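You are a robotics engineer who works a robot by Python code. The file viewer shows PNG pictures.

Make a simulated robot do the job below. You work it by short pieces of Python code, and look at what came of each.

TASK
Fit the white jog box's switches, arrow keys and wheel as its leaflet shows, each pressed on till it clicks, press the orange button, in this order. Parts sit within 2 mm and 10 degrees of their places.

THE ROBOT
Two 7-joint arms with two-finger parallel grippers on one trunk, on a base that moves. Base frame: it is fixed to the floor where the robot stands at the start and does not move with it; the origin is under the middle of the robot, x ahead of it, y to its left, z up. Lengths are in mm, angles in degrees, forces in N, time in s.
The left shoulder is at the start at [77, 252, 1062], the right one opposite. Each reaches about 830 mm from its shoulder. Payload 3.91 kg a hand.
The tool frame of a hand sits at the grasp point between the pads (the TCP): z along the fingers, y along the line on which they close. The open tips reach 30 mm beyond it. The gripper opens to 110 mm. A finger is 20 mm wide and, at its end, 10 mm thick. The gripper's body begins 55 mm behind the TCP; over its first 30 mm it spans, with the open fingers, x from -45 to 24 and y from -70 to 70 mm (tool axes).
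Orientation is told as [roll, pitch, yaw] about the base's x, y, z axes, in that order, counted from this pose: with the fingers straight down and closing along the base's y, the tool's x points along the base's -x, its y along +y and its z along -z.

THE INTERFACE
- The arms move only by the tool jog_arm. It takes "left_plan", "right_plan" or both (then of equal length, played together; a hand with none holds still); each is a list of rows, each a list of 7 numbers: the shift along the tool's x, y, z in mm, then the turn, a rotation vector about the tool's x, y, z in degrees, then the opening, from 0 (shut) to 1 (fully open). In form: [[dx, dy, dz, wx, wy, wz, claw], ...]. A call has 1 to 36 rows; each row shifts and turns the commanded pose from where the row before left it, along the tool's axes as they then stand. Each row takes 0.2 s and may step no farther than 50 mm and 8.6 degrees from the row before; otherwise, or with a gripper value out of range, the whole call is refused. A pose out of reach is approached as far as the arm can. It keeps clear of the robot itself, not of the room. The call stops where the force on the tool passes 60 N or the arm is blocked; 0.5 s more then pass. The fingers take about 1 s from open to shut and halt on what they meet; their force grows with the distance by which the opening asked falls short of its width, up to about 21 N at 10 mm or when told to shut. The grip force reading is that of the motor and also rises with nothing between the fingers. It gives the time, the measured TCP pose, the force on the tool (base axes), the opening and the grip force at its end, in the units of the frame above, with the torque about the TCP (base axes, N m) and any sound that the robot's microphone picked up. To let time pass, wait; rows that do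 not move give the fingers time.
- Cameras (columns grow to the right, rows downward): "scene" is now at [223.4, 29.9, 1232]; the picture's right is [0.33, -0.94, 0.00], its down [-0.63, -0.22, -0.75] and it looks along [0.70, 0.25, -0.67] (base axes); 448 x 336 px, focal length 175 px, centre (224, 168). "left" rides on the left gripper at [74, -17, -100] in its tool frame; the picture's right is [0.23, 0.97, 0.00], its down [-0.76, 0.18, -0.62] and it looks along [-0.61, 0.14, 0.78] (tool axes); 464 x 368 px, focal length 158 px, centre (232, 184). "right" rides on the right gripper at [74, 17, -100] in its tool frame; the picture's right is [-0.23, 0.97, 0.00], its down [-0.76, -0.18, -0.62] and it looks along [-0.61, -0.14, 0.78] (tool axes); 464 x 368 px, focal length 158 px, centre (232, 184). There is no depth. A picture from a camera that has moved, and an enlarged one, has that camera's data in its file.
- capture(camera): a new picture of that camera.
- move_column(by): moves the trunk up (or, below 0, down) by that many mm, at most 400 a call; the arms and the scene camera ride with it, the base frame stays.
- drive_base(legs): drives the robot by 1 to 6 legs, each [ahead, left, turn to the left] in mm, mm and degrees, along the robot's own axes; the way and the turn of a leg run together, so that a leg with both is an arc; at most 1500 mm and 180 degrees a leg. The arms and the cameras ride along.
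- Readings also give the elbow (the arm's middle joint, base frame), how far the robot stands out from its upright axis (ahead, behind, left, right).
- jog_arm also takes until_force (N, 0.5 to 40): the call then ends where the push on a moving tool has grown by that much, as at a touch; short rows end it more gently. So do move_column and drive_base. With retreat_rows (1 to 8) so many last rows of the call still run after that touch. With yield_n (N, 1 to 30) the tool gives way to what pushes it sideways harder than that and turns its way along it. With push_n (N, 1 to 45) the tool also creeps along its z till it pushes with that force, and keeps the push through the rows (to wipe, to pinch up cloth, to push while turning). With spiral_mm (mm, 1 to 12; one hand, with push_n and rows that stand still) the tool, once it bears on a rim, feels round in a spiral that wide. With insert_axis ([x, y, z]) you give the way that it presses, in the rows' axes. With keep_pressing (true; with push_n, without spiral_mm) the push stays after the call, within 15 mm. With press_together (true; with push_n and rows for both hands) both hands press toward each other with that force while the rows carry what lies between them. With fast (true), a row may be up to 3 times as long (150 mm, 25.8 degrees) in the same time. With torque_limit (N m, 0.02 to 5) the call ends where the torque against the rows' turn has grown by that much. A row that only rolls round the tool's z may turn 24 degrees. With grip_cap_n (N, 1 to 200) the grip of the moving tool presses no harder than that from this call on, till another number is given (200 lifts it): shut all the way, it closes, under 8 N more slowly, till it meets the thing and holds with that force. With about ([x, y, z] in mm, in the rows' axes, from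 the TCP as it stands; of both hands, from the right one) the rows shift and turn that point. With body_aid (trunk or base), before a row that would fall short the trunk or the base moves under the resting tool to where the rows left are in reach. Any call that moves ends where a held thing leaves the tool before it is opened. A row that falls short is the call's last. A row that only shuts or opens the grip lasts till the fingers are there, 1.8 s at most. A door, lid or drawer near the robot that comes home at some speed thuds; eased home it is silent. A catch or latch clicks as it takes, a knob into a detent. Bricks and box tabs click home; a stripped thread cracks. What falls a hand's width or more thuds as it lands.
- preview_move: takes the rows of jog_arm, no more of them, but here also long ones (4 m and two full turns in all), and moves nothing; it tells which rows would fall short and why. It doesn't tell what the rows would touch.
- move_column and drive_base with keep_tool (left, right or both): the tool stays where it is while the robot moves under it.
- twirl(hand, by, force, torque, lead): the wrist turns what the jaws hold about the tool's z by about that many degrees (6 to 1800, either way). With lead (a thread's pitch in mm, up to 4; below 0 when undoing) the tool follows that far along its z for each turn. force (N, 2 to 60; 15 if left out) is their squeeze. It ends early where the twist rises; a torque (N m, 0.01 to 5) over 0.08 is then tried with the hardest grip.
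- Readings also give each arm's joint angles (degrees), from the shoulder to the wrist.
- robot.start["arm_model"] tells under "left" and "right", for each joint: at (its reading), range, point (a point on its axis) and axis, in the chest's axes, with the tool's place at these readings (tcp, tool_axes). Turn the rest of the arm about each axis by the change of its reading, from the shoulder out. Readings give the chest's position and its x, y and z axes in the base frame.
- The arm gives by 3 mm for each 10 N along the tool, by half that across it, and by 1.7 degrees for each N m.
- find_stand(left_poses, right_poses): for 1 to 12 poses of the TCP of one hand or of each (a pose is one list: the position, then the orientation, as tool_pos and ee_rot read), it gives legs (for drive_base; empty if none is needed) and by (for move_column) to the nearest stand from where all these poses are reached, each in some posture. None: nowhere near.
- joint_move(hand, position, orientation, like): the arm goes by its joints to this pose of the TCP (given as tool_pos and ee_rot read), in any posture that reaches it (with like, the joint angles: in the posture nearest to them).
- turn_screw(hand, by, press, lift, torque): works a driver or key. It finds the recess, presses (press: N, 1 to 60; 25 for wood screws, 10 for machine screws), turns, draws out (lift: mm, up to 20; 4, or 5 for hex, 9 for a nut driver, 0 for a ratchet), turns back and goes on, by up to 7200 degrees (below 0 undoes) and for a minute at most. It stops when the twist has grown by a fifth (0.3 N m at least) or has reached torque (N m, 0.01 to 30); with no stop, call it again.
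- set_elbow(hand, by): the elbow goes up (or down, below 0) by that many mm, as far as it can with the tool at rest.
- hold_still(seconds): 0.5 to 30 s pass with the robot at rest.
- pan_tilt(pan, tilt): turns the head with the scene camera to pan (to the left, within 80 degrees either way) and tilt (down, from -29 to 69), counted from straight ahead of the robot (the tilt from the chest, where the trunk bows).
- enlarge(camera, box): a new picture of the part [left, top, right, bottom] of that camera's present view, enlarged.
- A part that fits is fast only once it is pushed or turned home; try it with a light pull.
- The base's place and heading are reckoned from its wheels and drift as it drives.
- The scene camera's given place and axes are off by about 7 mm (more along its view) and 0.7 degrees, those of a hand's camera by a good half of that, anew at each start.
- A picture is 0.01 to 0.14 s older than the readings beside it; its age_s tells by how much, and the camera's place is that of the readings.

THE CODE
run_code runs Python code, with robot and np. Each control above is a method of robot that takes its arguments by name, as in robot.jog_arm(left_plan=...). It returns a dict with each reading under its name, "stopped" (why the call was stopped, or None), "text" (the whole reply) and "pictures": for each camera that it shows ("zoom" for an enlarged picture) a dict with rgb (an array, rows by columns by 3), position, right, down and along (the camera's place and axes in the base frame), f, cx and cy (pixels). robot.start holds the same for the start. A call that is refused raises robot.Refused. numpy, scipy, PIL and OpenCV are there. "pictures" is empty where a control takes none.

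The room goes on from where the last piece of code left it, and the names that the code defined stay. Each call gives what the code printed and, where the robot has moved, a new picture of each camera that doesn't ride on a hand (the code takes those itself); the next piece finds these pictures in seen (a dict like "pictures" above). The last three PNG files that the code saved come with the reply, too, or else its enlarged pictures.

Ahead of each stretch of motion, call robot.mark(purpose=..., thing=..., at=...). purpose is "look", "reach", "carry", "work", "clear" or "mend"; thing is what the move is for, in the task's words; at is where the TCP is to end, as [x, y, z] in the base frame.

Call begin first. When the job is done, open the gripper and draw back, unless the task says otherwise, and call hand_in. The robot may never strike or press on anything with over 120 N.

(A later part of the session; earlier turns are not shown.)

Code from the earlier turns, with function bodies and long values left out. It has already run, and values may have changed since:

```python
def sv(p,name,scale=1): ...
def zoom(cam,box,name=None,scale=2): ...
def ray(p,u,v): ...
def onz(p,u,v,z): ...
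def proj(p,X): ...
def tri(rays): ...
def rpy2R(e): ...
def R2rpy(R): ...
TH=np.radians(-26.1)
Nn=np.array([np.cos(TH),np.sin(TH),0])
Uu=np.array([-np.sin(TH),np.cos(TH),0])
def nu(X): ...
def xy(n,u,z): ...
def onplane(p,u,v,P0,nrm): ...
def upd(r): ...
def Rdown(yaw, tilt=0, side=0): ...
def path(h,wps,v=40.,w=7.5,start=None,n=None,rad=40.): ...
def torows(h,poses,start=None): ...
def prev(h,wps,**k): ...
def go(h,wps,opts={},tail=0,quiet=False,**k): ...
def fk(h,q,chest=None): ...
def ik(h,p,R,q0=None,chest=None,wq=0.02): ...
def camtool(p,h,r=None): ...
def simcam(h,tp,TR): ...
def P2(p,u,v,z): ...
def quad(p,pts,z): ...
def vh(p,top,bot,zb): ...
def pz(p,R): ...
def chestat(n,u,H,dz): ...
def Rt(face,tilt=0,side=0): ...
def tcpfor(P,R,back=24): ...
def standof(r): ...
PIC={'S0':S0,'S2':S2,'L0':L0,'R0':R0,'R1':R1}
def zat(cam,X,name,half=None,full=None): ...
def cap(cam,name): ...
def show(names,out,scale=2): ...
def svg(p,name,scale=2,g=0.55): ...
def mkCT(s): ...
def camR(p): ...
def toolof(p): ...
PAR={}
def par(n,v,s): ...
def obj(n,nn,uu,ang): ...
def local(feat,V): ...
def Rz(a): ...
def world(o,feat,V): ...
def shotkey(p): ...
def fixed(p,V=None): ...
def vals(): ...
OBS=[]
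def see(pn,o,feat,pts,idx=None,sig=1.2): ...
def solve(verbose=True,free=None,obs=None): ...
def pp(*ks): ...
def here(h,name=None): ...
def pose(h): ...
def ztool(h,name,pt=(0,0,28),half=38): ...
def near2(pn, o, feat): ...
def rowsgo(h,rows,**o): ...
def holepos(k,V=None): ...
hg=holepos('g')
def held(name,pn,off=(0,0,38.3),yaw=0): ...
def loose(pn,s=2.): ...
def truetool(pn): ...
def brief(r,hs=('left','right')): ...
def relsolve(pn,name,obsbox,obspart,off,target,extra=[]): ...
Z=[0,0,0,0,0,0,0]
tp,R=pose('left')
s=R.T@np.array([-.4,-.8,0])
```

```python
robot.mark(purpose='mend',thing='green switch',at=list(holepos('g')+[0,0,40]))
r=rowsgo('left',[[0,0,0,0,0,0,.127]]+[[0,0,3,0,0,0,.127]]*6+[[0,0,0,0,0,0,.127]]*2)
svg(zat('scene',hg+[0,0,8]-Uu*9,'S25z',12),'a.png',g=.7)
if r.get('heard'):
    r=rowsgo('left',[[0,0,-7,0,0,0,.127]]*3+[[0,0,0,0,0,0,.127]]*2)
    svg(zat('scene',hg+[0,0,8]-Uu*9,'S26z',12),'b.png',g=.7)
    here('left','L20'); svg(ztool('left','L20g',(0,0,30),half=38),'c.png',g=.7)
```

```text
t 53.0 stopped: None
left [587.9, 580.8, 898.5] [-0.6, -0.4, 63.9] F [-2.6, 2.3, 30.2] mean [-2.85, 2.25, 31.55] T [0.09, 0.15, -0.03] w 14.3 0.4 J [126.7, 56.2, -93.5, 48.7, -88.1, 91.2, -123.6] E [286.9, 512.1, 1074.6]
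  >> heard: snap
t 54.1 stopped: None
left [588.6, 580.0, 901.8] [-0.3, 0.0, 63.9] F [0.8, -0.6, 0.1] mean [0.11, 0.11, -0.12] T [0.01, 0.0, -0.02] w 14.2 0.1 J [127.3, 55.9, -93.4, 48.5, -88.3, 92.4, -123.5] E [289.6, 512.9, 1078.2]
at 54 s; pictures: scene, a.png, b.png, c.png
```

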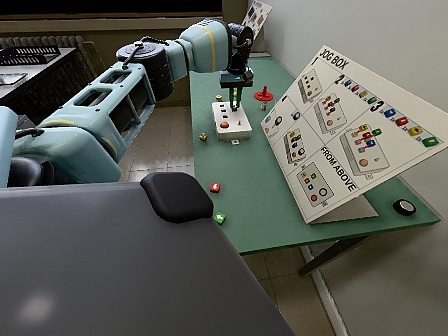

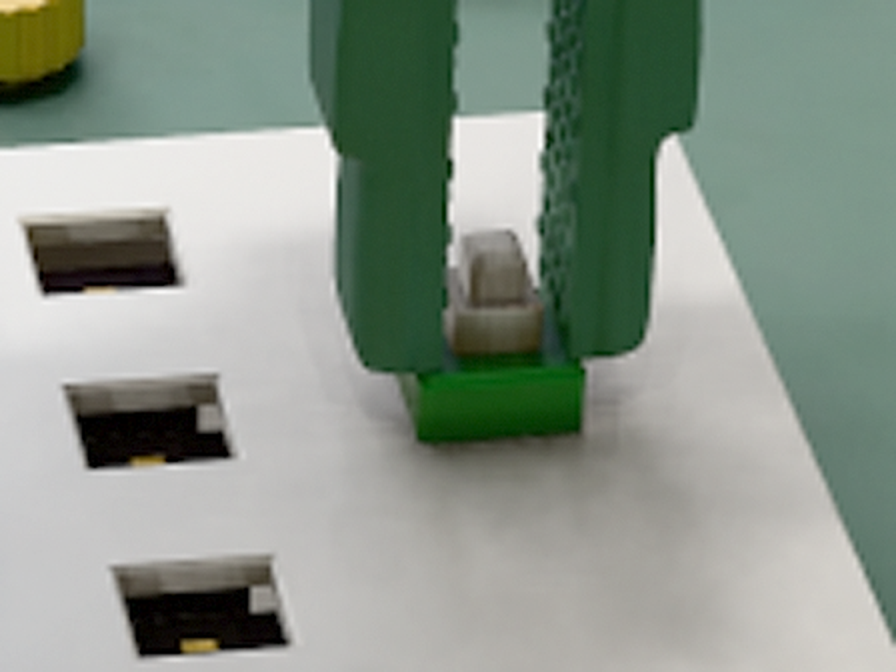

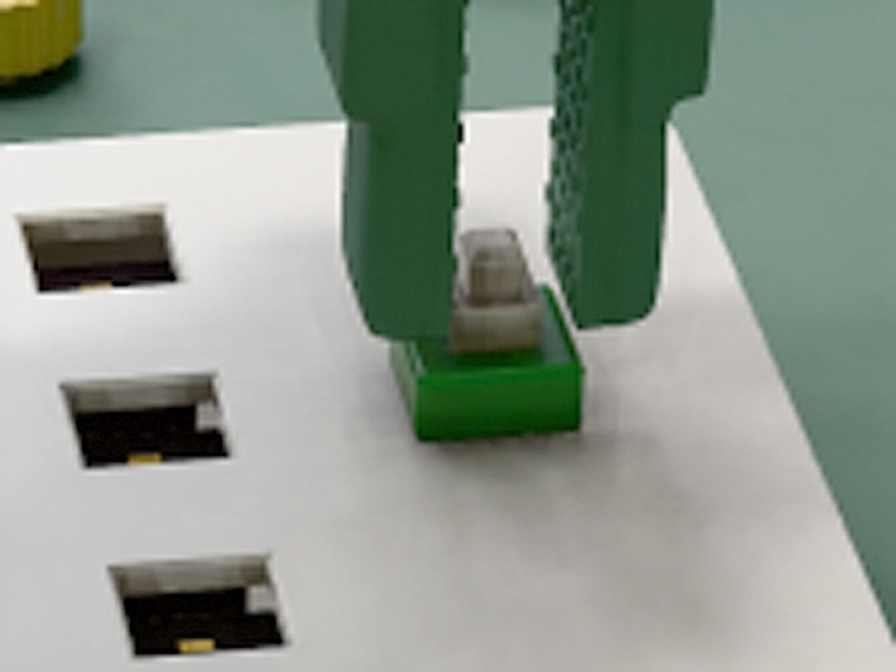

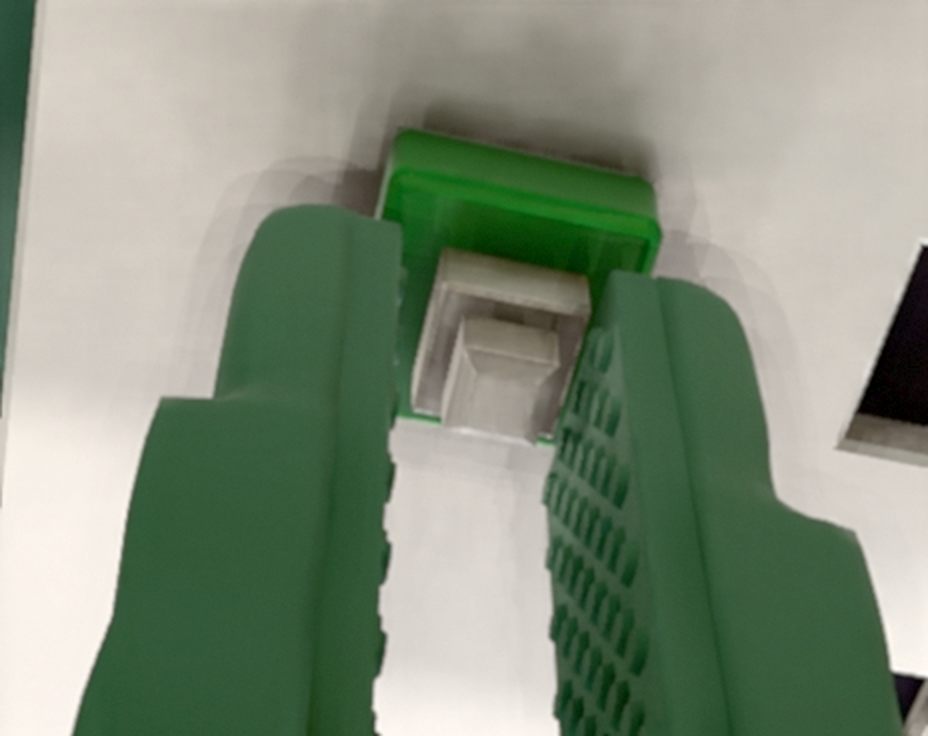

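```python
f=cap('left','L21')
svg(zat('left',xy(39,398,838),'L21y',38,f),'a.png',g=.9)
svg(PIC['L0y'],'b.png',g=.9)
svg(zat('scene',xy(39,398,835),'S27y',14),'c.png',g=.9)
```

```text
at 54 s; pictures: a.png, b.png, c.png
```

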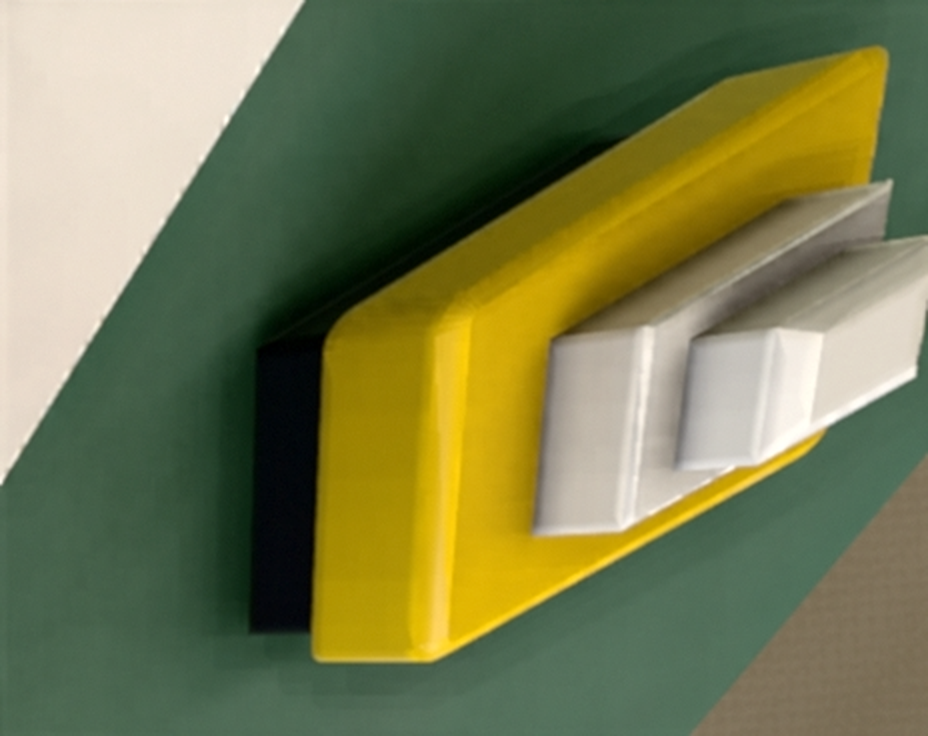

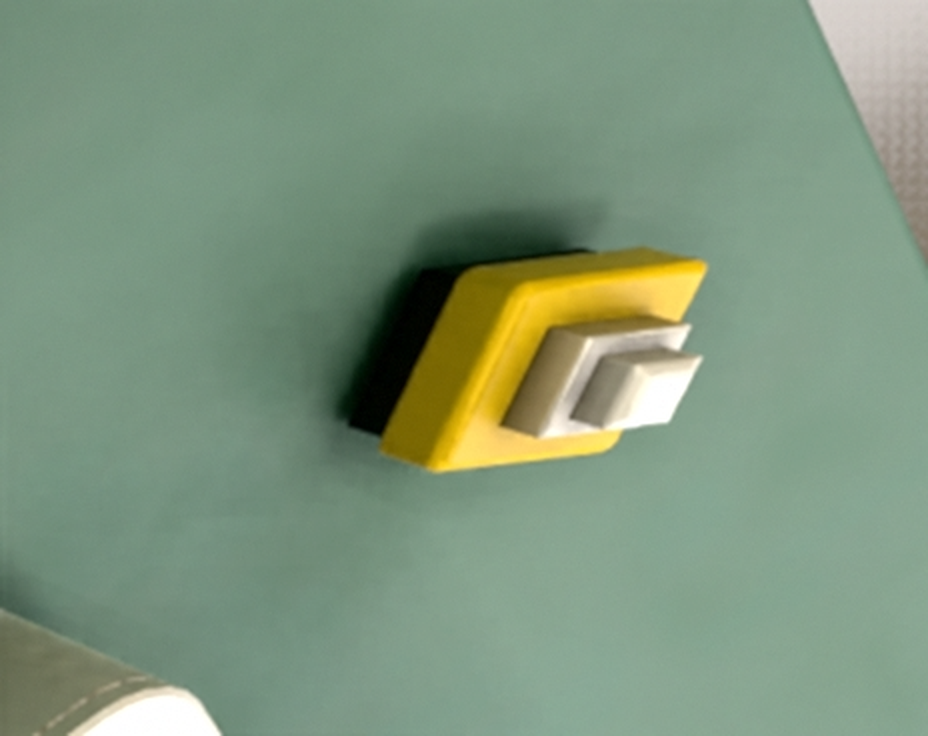

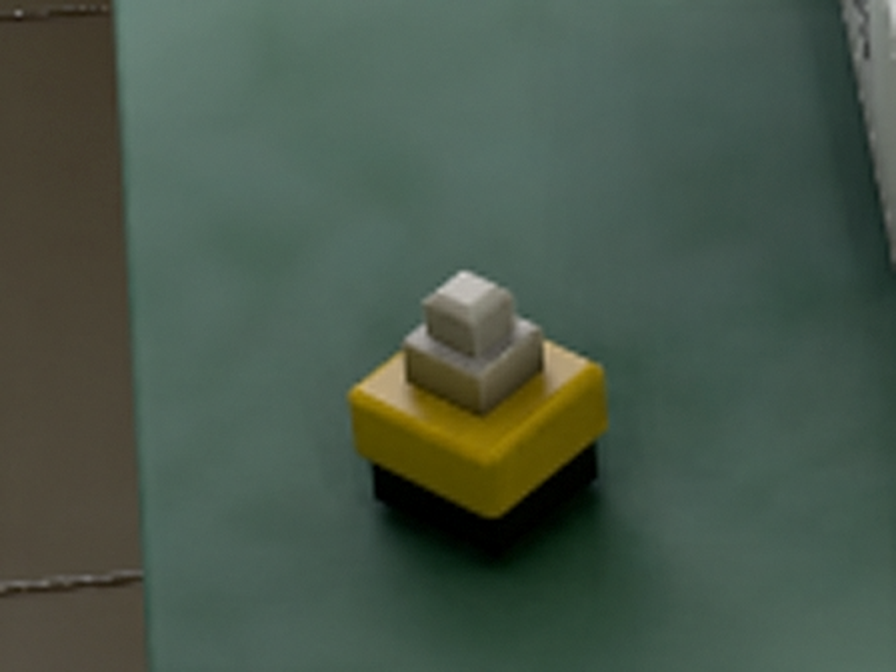

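```python
see('L21y','ysw','collar',[(650,324),(893,179),(626,533)],sig=2.5)
see('L21y','ysw','collarb',[(553,337),(532,534),(790,201)],sig=2.5)
see('L21y','ysw','foot',[(257,349),(248,633)],sig=2.5,idx=None)
see('L0y','ysw','collar',[(586,337),(691,324),(538,438)],sig=1.5)
see('L0y','ysw','collarb',[(552,327),(501,425)],sig=1.5)
see('S27y','ysw','collarb',[(407,378),(483,414),(544,369)],sig=2)
see('S27y','ysw','foot',[(374,498),(598,481)],sig=2)
BAD=[o for o in OBS if o[1] in('gswH2',) ]; OBS[:]=[o for o in OBS if o[1]!='gswH2']
solve(7); pp('ysw','zt','cam_left','box','boxd','collar','d_foot')
v=PAR['ysw'][0]; zt=PAR['zt'][0][0]; print(nu([v[0],v[1],0]),v[2]-np.degrees(TH))
```

```text
res px: [('L21y', 'collar', 1.6), ('L21y', 'collarb', 1.4), ('L21y', 'foot', 0.9), ('L0y', 'collar', 1.7), ('L0y', 'collarb', 1.7), ('S27y', 'collarb', 1.7), ('S27y', 'foot', 2.1)]
ysw [414.16 531.33  19.76] +- [0.24 0.47 0.56]
zt [819.46] +- [0.7]
cam_left [-0.37  1.25  2.92  0.38 -0.11  0.03] +- [0.41 0.47 0.85 0.1  0.09 0.08]
box [547.19 598.39 -25.71] +- [0.2  0.46 0.1 ]
boxd [41.97 10.04 38.84] +- [0.11 0.04 0.51]
collar [ 5.49 21.73] +- [0.03 0.22]
d_foot [9.04 5.61] +- [0.08 0.14]
[ 37.46 399.88   0.  ] 45.8605438623769
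at 54 s; pictures: none, as the robot has not moved
```

```python
tp,R=pose('left'); tgt=np.array([v[0],v[1],zt+16.1+4+30]); Ry=Rdown(v[2]+90)
robot.mark(purpose='reach',thing='yellow switch',at=list(tgt-[0,0,3]))
r=go('left',[(tp+[0,0,36],None,.16),(tgt+[0,0,62],Ry,.24),(tgt,Ry,.24)],v=38,rad=28)
tp,R=here('left','L22'); print(tp,R2rpy(R),R.T@(tgt-tp))
svg(ztool('left','L22g',(0,0,36),half=38),'a.png',g=.8)
```

```text
t 56.8 stopped: None
left [413.7, 531.8, 868.9] [0.1, -0.1, 109.6] F [0.4, 0.3, -0.5] mean None T [0.0, -0.04, 0.0] w 26.2 0.1 J [124.0, 89.6, -91.9, 104.9, -90.0, 89.9, -55.1] E [110.9, 587.4, 1060.8]
[411.5  532.5  870.13] [  0.04  -0.09 109.61] [ 2.   -2.12  0.56]
at 57 s; pictures: scene, a.png
```

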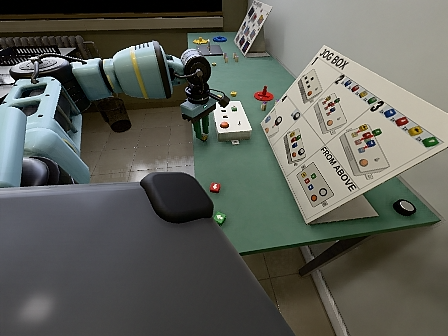

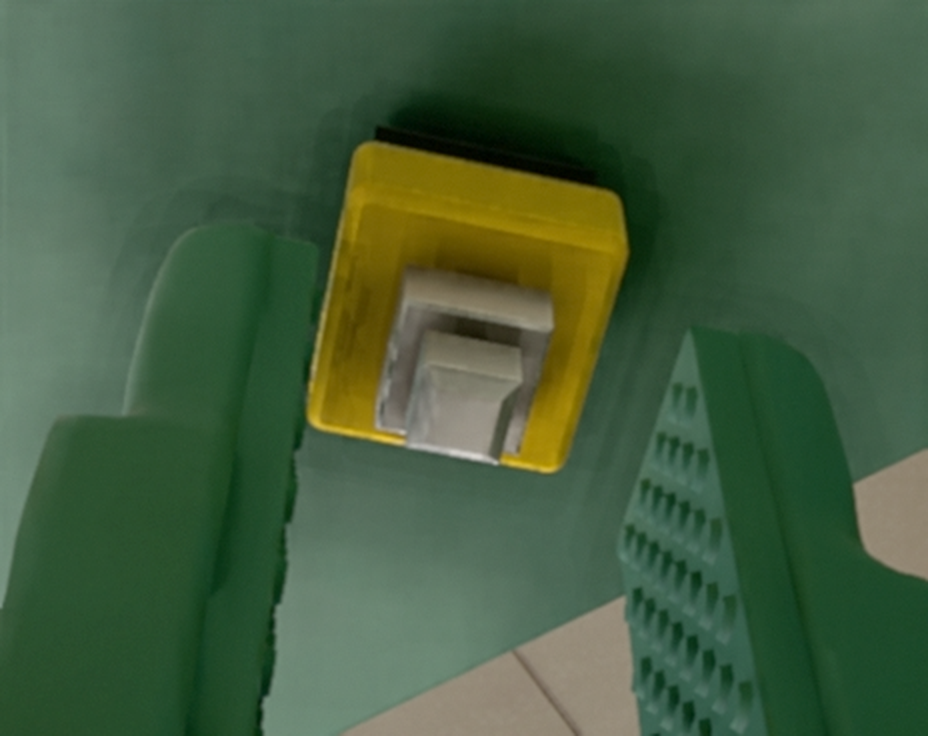

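```python
def grabsolve(pn,name,obs,s=.9):
    k=shotkey(PIC[pn]); par(k,[0]*6,[s]*3+[.08]*3)
    for a in obs: see(a[0],name,a[1],a[2],idx=near2(a[0],name,a[1]) if len(a[2])==2 else None)
    solve(len(obs) if len(obs)>1 else 2,free=[k,name],obs=[o for o in OBS if o[1]==name or shotkey(PIC[o[0]])==k])
    tp,R=truetool(pn); v=PAR[name][0]; c=np.array([v[0],v[1],PAR['zt'][0][0] if len(v)==3 else v[3]])
    ax=R.T@Rz(v[2])[:,0]
    print('tool',tp,R2rpy(R),'part base in tool',R.T@(c-tp),'part yaw',v[2],'tool yaw diff',(v[2]-R2rpy(R)[2]+45)%90-45)
    return R.T@(c-tp)
c=grabsolve('L22','ysw',[('L22g','collar',[(400,302),(554,331),(376,428),(519,455)]),('L22g','collarb',[(406,265),(551,294)]),('L22g','foot',[(375,125),(596,170)])])
```

```text
res px: [('L22g', 'collar', 1.9), ('L22g', 'collarb', 0.7), ('L22g', 'foot', 0.8)]
tool [412.25 532.88 869.49] [  0.04  -0.1  109.59] part base in tool [ 2.19 -1.28 50.02] part yaw 20.31579032103847 tool yaw diff 0.7236654371551197
at 57 s; pictures: none, as the robot has not moved
```

```python
r=rowsgo('left',[[2.0,-1.3,2.9,0,0,-.7,.16],[0,0,0,0,0,0,0]])
tp,R=here('left','L23'); svg(ztool('left','L23g',(0,0,36),half=38),'a.png',g=.8)
assert 8.5<r['left_grip_width']<12
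V=vals(); hy=holepos('y'); Rb=Rdown(V['box'][2]+90)
robot.mark(purpose='carry',thing='yellow switch',at=list(hy+[0,0,40]))
r=go('left',[(tp+[0,0,72],Rdown(100),0),(hy+[0,0,82]-Uu*12-Nn*8,Rb,0),(hy+[0,0,47+12],Rb,0)],v=36,rad=30)
tp,R=here('left','L24'); print(tp,R2rpy(R),R.T@(hy-tp))
svg(ztool('left','L24g',(18,0,55),half=52),'b.png',g=.8)
```

```text
t 57.8 stopped: None
left [416.6, 530.6, 866.0] [0.1, -0.1, 110.5] F [-0.6, -0.3, -0.5] mean None T [0.02, -0.02, 0.0] w 10.2 20.8 J [123.5, 89.1, -92.0, 104.7, -90.1, 89.4, -54.1] E [111.3, 583.8, 1061.0]
t 60.2 stopped: None
left [569.1, 633.8, 916.7] [0.0, 0.0, 64.5] F [-0.3, -0.3, 0.5] mean None T [0.01, 0.03, 0.03] w 10.2 21.3 J [128.0, 56.4, -91.3, 38.7, -90.8, 94.7, -133.3] E [285.3, 510.5, 1080.7]
[566.3  633.1  915.92] [ 0.11  0.01 64.38] [-2.42  2.05 57.62]
at 60 s; pictures: scene, a.png, b.png
```

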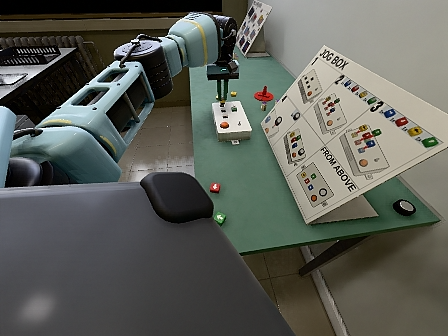

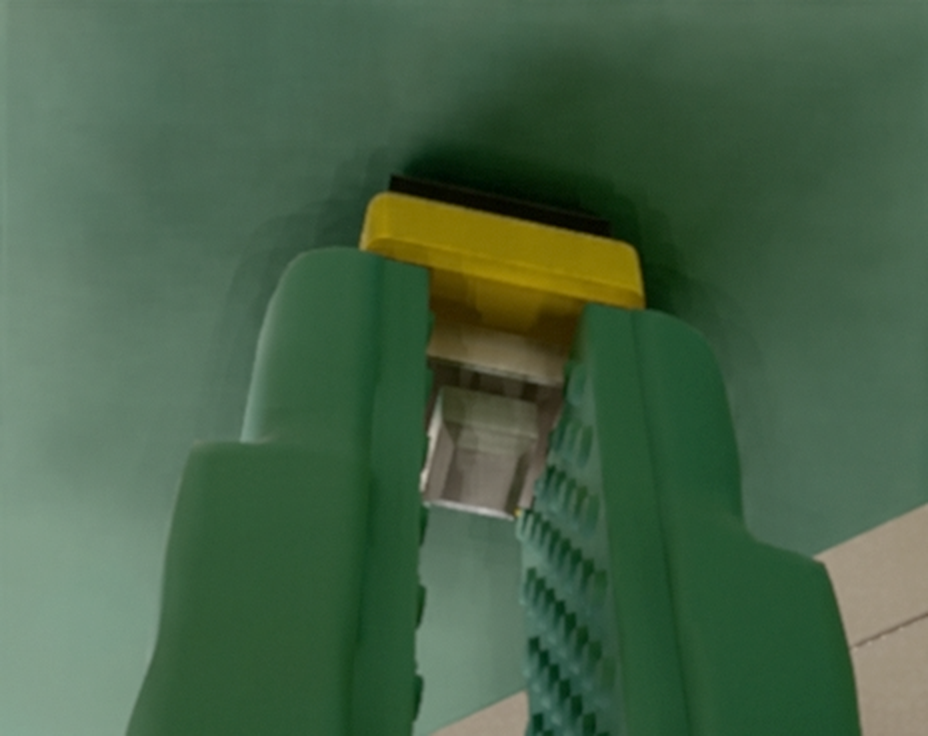

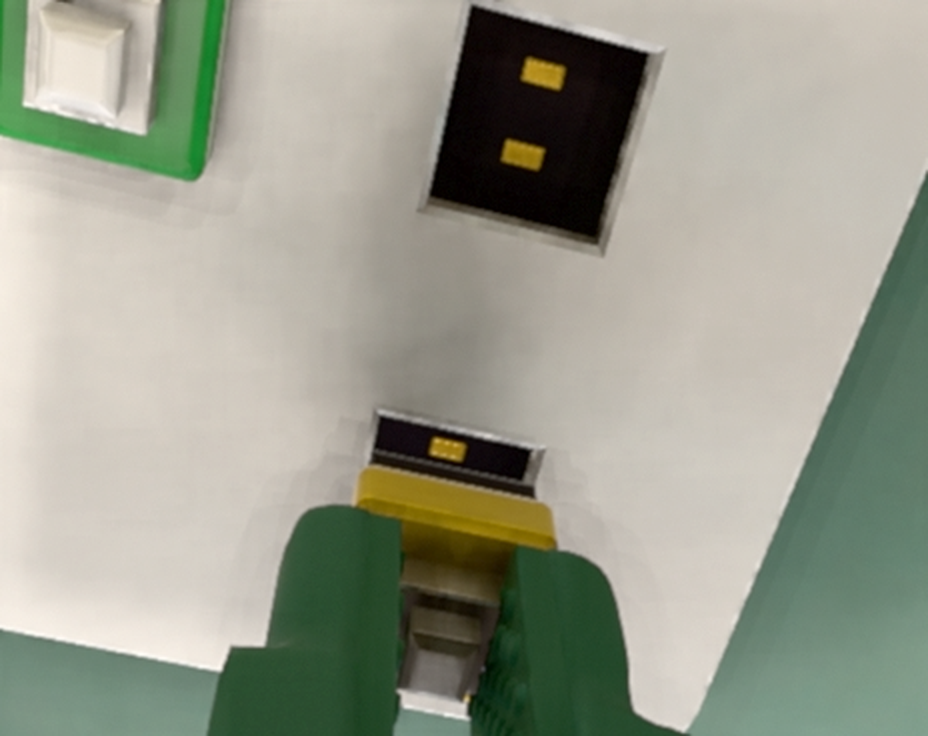

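```python
d,FOOT=relsolve('L24','yswH',[('L24g','box','holer',[(668,48),(604,256),(417,209)]),('L24g','box','holey',[(375,407),(546,447)],dict(idx=near2('L24g','box','holey')))],
   [('L24g','foot',[(373,449),(534,484)])],(0,0,47),holepos('y'))
```

```text
res px: [('L24g', 'holer', 1.0), ('L24g', 'holey', 0.6)]
res px: [('L24g', 'foot', 0.1)]
tool [566.21 635.15 914.96] [ 0.11 -0.02 64.43] part in tool [-0.22  0.27 46.99] yaw 0.047480354348934384 tilt [-0.01  0.  ] 
 target-part (tool axes) [-0.36  0.8   9.67] base [-0.58  0.68 -9.67]
at 60 s; pictures: none, as the robot has not moved
```

```python
robot.mark(purpose='work',thing='yellow switch',at=list(hy+[0,0,40]))
r=rowsgo('left',[[-.1,.6,4,0,0,0,0],[0,0,4,0,0,0,0]])
r=rowsgo('left',[Z]*3,push_n=28,spiral_mm=2)
svg(zat('scene',hy+[0,0,8]-Uu*9,'S28z',12),'a.png',g=.7)
if r.get('heard')=='snap':
  for dz in (1.5,1,1,1):
    r=upd(robot.jog_arm(left_plan=[[0,0,-dz,0,0,0,0],Z,Z]))
    print(dz,r['left_mean force'],r['left_contact_force'],r['left_torque'],r['left_tool_pos'],r.get('heard'))
    if r.get('heard') or r['left_mean force'][2]<-2.5: break
svg(zat('scene',hy+[0,0,8]-Uu*9,'S29z',12),'b.png',g=.7)
```

```text
t 61.1 stopped: None
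left [565.2, 635.0, 908.6] [0.0, 0.0, 64.6] F [0.4, -0.1, 0.0] mean None T [0.03, 0.06, -0.02] w 10.2 21.1 J [127.1, 57.3, -91.2, 40.2, -90.6, 94.0, -132.5] E [282.3, 515.4, 1079.6]
t 64.9 stopped: stopped in row 3 (left hand): it sank and bears again, or is held from two sides; the commanded pose is now the measured one
left [566.3, 636.0, 897.7] [-0.2, 0.0, 64.4] F [-1.4, -1.5, 3.3] mean [0.81, 1.47, 8.35] T [-0.11, 0.09, 0.05] w 10.2 21.3 J [125.6, 56.7, -90.7, 38.9, -90.4, 92.7, -133.3] E [285.8, 513.3, 1074.5]
  >> the left tool went since the first touch: [1.6, 0.9, -6.9] | heard: snap
1.5 [-2.97, -2.97, 1.86] [-2.5, -3.0, 2.4] [-0.07, 0.14, 0.04] [566.4, 636.1, 897.7] None
1 [-1.75, -1.86, 0.09] [-1.8, -3.2, -0.1] [-0.11, 0.08, 0.03] [566.3, 636.0, 897.7] None
1 [-1.85, -1.95, -0.2] [-1.6, -2.0, 0.4] [-0.07, 0.1, 0.03] [566.3, 636.0, 897.7] None
1 [-1.77, -2.31, -2.38] [-0.6, -2.1, -2.2] [-0.1, 0.11, 0.01] [566.3, 636.1, 897.7] None
at 68 s; pictures: scene, a.png, b.png
```

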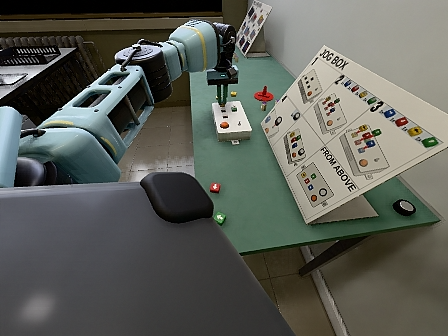

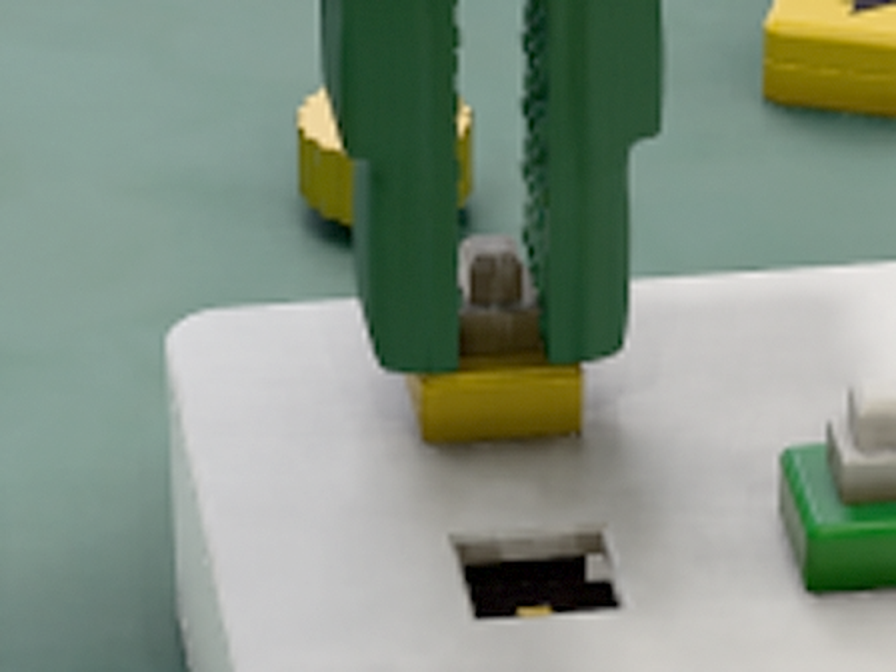

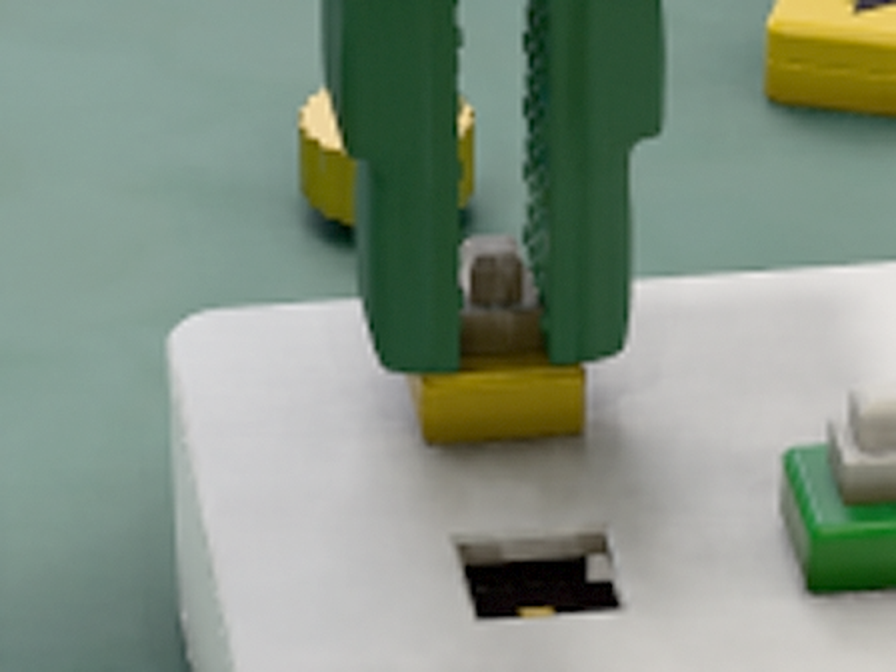

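```python
r=rowsgo('left',[[0,0,-1.4,0,0,0,0],Z,Z])
if not r.get('heard'):
    robot.mark(purpose='mend',thing='green switch',at=list(hg+[0,0,40]))
    tp,R=pose('left'); hg=holepos('g')
    r=rowsgo('left',[[0,0,2.5,0,0,0,.2]])
    r=go('left',[(tp+[0,0,24],None,.2),(hg+[0,0,64],None,.2),(hg+[0,0,9.6+30+3.5],None,.2)],v=22,rad=14)
    tp,R=here('left','L25'); print(tp,R2rpy(R),R.T@(hg-tp))
    svg(ztool('left','L25g',(0,10,36),half=50),'a.png',g=.8)
```

```text
t 68.4 stopped: None
left [566.8, 636.5, 901.2] [-0.3, -0.1, 64.3] F [-2.2, -2.5, -0.5] mean [-0.93, -1.59, 0.35] T [-0.11, 0.08, -0.04] w 10.2 20.9 J [126.0, 56.8, -90.7, 39.2, -90.5, 93.0, -133.2] E [283.5, 514.4, 1076.7]
  >> heard: pop
at 68 s; pictures: scene
```

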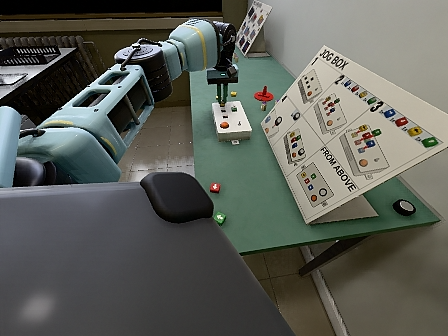

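```python
robot.mark(purpose='mend',thing='yellow switch',at=list(hy+[0,0,40]))
r=rowsgo('left',[[0,0,-5,0,0,0,0],[0,0,-12,0,0,0,0],[0,0,-10,0,0,0,0],[0,0,0,0,0,0,0],[0,0,9,0,0,0,0],[0,0,7,0,0,0,0]])
tp,R=here('left','L26')
svg(ztool('left','L26g',(18,0,55),half=52),'b.png',g=.8)
```

```text
t 70.0 stopped: None
left [568.0, 636.9, 912.8] [-0.2, -0.2, 64.5] F [0.6, -0.1, -0.2] mean None T [0.0, 0.01, 0.0] w 10.2 20.5 J [127.2, 56.6, -90.3, 38.8, -91.3, 94.2, -133.4] E [281.4, 512.9, 1079.1]
at 70 s; pictures: scene, b.png
```

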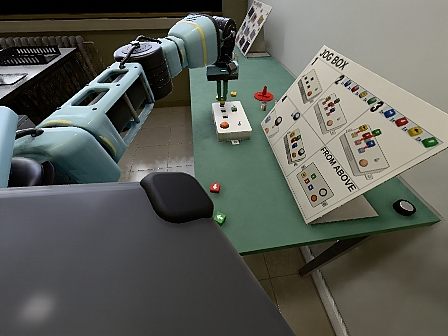

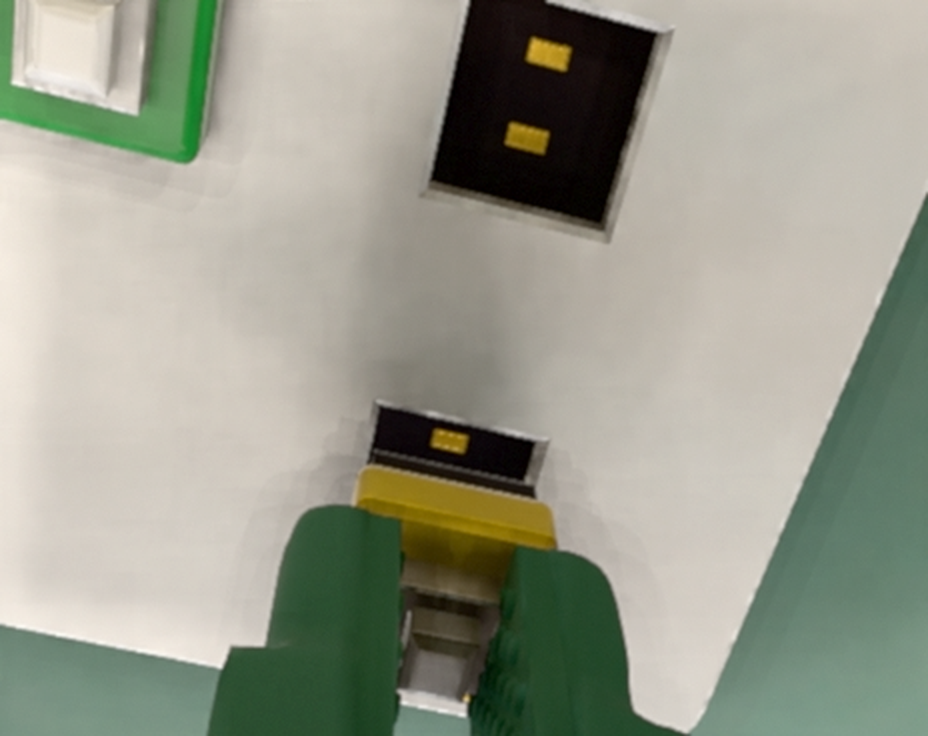

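```python
d,FOOT=relsolve('L26','yswH2',[('L26g','box','holer',[(675,29),(611,243),(420,195)]),('L26g','box','holey',[(375,399),(550,439)],dict(idx=near2('L26g','box','holey')))],
   [('L26g','foot',[(373,449),(534,484)])],(0,0,47),holepos('y'))
r=rowsgo('left',[[d[0]-.2,d[1]-.4,d[2]/2,0,0,0,0],[0,0,d[2]/2-1.5,0,0,0,0]])
r=rowsgo('left',[Z]*3,push_n=30,spiral_mm=2)
```

```text
res px: [('L26g', 'holer', 0.6), ('L26g', 'holey', 0.5)]
res px: [('L26g', 'foot', 0.1)]
tool [566.43 637.15 912.32] [-0.26 -0.19 64.5 ] part in tool [-0.21  0.28 47.  ] yaw 0.10678879632378369 tilt [-0.03  0.  ] 
 target-part (tool axes) [1.69 0.49 7.02] base [-1.13 -1.3  -7.03]
t 70.9 stopped: None
left [567.0, 636.3, 908.5] [-0.3, -0.2, 64.5] F [0.2, -0.1, -0.8] mean None T [-0.05, -0.02, 0.01] w 10.2 21.1 J [126.5, 57.0, -90.2, 39.6, -91.1, 93.6, -132.9] E [281.8, 514.9, 1074.7]
t 73.3 stopped: stopped in row 3 (left hand): it sank and bears again, or is held from two sides; the commanded pose is now the measured one
left [567.6, 635.2, 899.6] [-0.1, -0.1, 64.4] F [0.4, -0.8, 1.2] mean [-0.07, 0.61, 7.2] T [-0.09, 0.03, 0.05] w 10.2 20.8 J [125.4, 56.9, -90.0, 39.4, -90.9, 92.8, -133.1] E [283.1, 518.4, 1074.9]
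  >> the left tool went since the first touch: [-0.1, -0.1, -0.7] | heard: snap
at 73 s; pictures: scene
```

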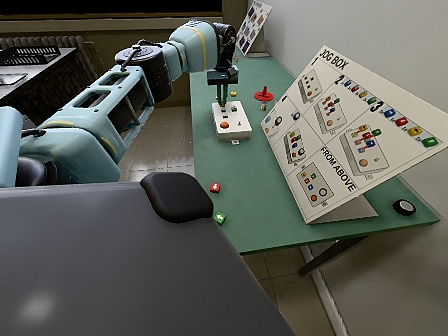

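```python
robot.mark(purpose='work',thing='yellow switch',at=list(hy+[0,0,40]))
for dz in (2,1,1,1,1):
    r=upd(robot.jog_arm(left_plan=[[0,0,-dz,0,0,0,0],Z,Z]))
    print(dz,r['left_mean force'],r['left_contact_force'],r['left_torque'],r['left_tool_pos'],r.get('heard'))
    if r.get('heard') or r['left_mean force'][2]<-4.5: break
svg(zat('scene',hy+[0,0,8]-Uu*9,'S30z',12),'b.png',g=.7)
```

```text
2 [-1.61, -2.92, -0.39] [-1.3, -3.9, 0.8] [-0.1, 0.09, 0.01] [568.2, 635.8, 898.3] pop
at 74 s; pictures: scene, b.png
```

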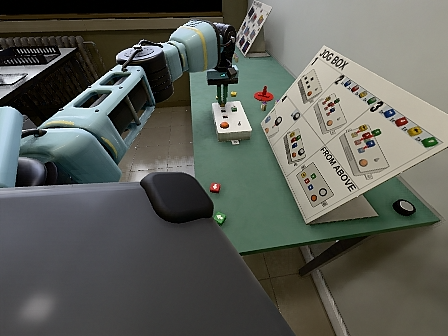

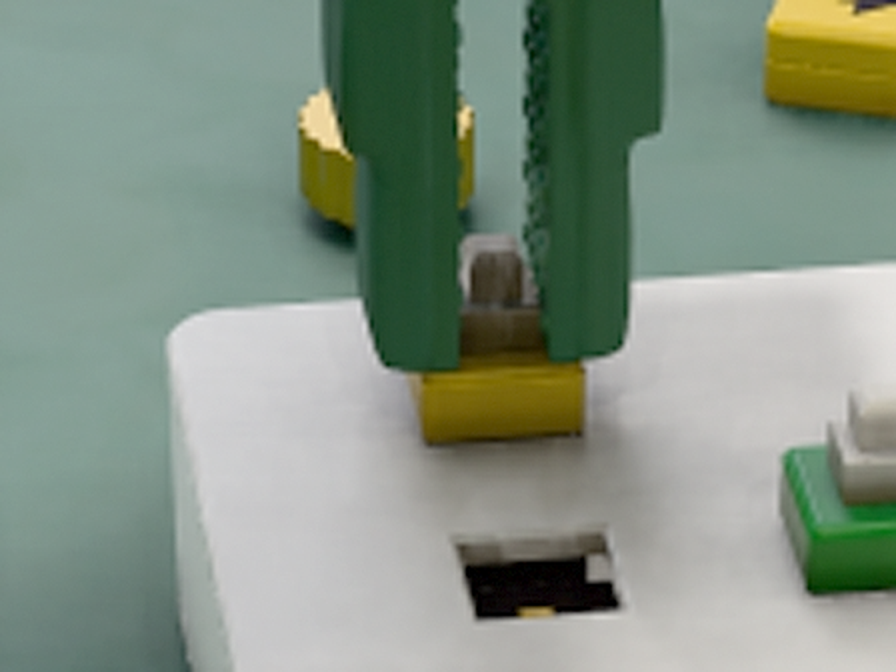

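```python
robot.mark(purpose='mend',thing='yellow switch',at=list(hy+[0,0,40]))
def Ft(r,h,k='_mean force'): return rpy2R(r[h+'_ee_rot']).T@np.array(r[h+k])
r=rowsgo('left',[[0,0,4.5,0,0,0,0]]*4+[Z]+[[.6,0,-7,0,0,0,0]]*2+[Z]*3); print(Ft(r,'left'))
if r.get('heard')=='snap':
  for i in range(8):
    F=Ft(r,'left'); s=np.clip(F[:2]*.35,-1,1)
    r=upd(robot.jog_arm(left_plan=[[float(s[0]),float(s[1]),-1.2,0,0,0,0],Z,Z,Z]))
    print(s,Ft(r,'left'),r['left_torque'],r['left_tool_pos'],r.get('heard'))
    if r.get('heard') or r['left_mean force'][2]<-4.5: break
svg(zat('scene',hy+[0,0,8]-Uu*9,'S31z',12),'b.png',g=.7)
```

```text
t 76.1 stopped: None
left [567.7, 635.5, 898.0] [-0.5, -0.3, 64.3] F [1.0, -0.5, 5.3] mean [1.05, -0.57, 6.3] T [-0.02, -0.05, 0.0] w 10.2 21.0 J [125.2, 57.3, -89.6, 40.0, -91.1, 92.6, -132.9] E [282.0, 517.1, 1071.1]
[ 0.03 -1.25 -6.29]
at 76 s; pictures: scene, b.png
```

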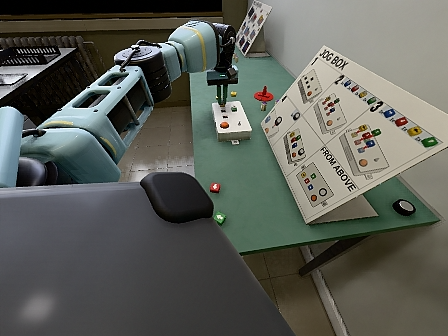

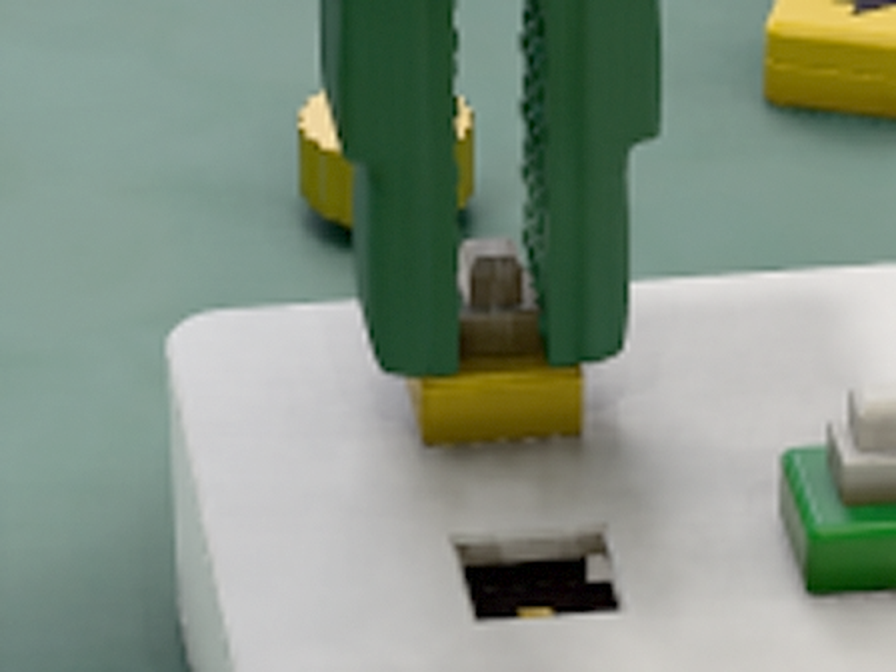

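```python
r=rowsgo('left',[[0,0,-4.5,0,0,0,0]]*2+[Z]+[[-.5,0,4.5,0,0,0,0]]+[[0,0,4.5,0,0,0,0]]*4+[Z]+[[.3,0,-7,0,0,0,0]]*2+[Z]*3); print(Ft(r,'left'))
if r.get('heard')=='snap':
  for i in range(8):
    F=Ft(r,'left'); s=np.clip(F[:2]*.35,-1,1)
    r=upd(robot.jog_arm(left_plan=[[float(s[0]),float(s[1]),-1.4,0,0,0,0],Z,Z,Z]))
    print(s,Ft(r,'left'),r['left_torque'],r['left_tool_pos'],r.get('heard'))
    if r.get('heard') or r['left_mean force'][2]<-4.: break
svg(zat('scene',hy+[0,0,8]-Uu*9,'S31z',12),'b.png',g=.7)
```

```text
t 79.0 stopped: None
left [567.1, 636.7, 898.6] [-0.2, -0.3, 64.3] F [0.6, 0.5, 6.0] mean [0.48, 0.54, 5.96] T [0.01, 0.0, -0.07] w 10.2 21.3 J [125.0, 57.2, -89.2, 40.0, -91.5, 92.8, -132.8] E [279.7, 515.7, 1073.9]
  >> heard: snap
[-0.73 -0.22 -5.96]
[-0.25 -0.08] [-0.15 -0.36 -2.33] [0.02, 0.0, -0.05] [567.1, 636.7, 898.7] None
[-0.05 -0.13] [ 0.08  1.57 -0.08] [0.02, 0.01, -0.02] [567.2, 636.7, 898.7] None
[0.03 0.55] [0.01 0.74 1.  ] [-0.03, 0.01, -0.03] [567.0, 635.3, 901.7] pop
at 82 s; pictures: scene, b.png
```

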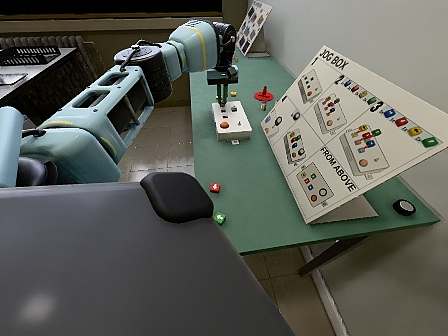

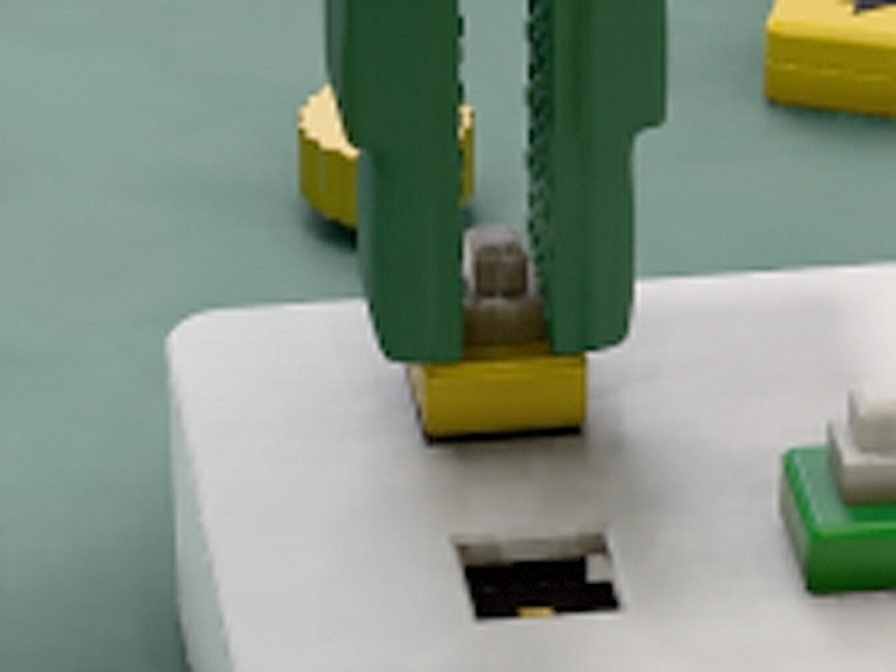

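```python
r=rowsgo('left',[[0,0,-2.5,0,0,0,0],Z]+[[-.4,-.4,4.5,0,0,0,0]]+[[0,0,4.5,0,0,0,0]]*4+[Z,Z])
if r.get('heard')=='snap':
    robot.mark(purpose='clear',thing='yellow switch',at=list(hy+[0,0,70]))
    r=rowsgo('left',[[.3,0,-9,0,0,0,0],[0,0,0,0,0,0,.14],[.4,0,-9,0,0,0,.14],[0,0,-10,0,0,0,.16],[0,0,-14,0,0,0,.2]])
here('left','L27'); svg(ztool('left','L27g',(25,-15,65),half=52),'a.png',g=.8)
svg(zat('scene',hy+[0,0,8]-Uu*20+Nn*20,'S32z',18),'b.png',g=.7)
```

```text
t 83.6 stopped: None
left [566.9, 634.9, 899.1] [-0.5, -0.5, 64.5] F [-0.4, 5.5, 34.7] mean [-0.97, 5.18, 34.78] T [0.09, 0.21, 0.03] w 10.2 21.1 J [124.6, 56.8, -88.8, 39.1, -91.6, 92.4, -133.2] E [281.6, 514.8, 1071.1]
  >> heard: snap
t 85.4 stopped: None
left [568.9, 635.3, 922.6] [-0.2, -0.1, 64.4] F [0.4, 0.2, 0.1] mean None T [0.01, -0.01, -0.03] w 21.9 0.1 J [127.6, 56.3, -88.5, 38.3, -92.6, 95.8, -133.6] E [285.8, 508.9, 1082.1]
at 85 s; pictures: scene, a.png, b.png
```

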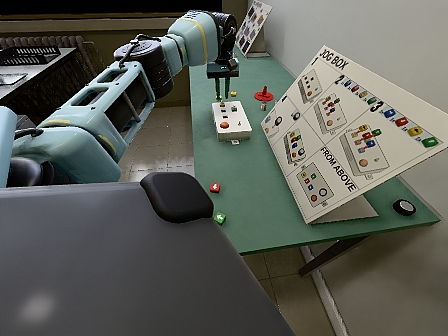

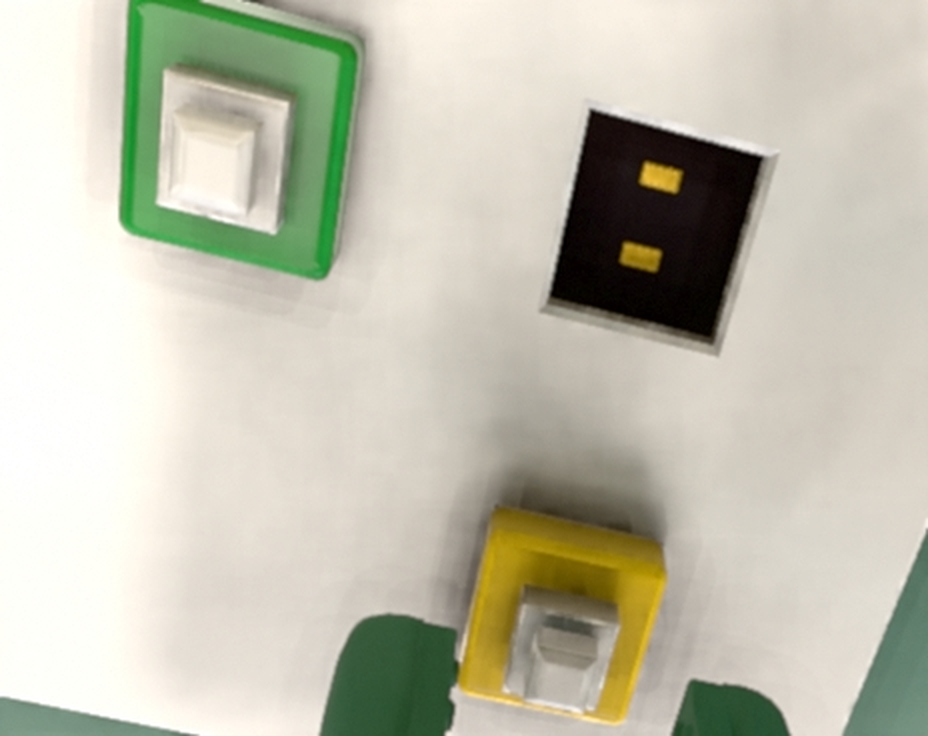

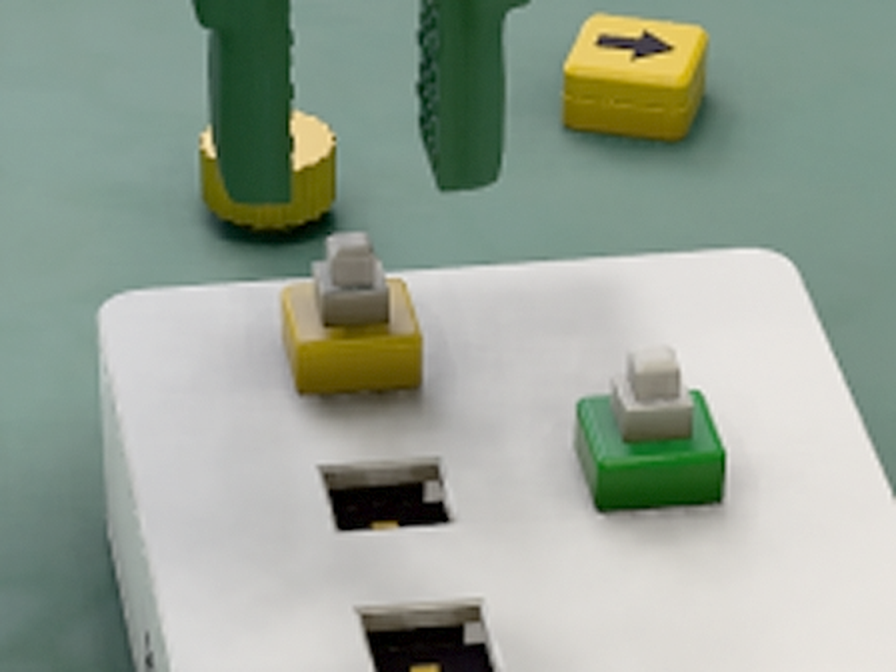

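```python
f=cap('scene','S33')
svg(zat('scene',xy(425,460,1080),'S33tl',30,f),'a.png',g=1)
svg(zat('scene',xy(420,40,1080),'S33tr',40,f),'b.png',g=1)
g=cap('right','R2'); svg(g,'c.png',g=.6)
```

```text
at 85 s; pictures: a.png, b.png, c.png
```

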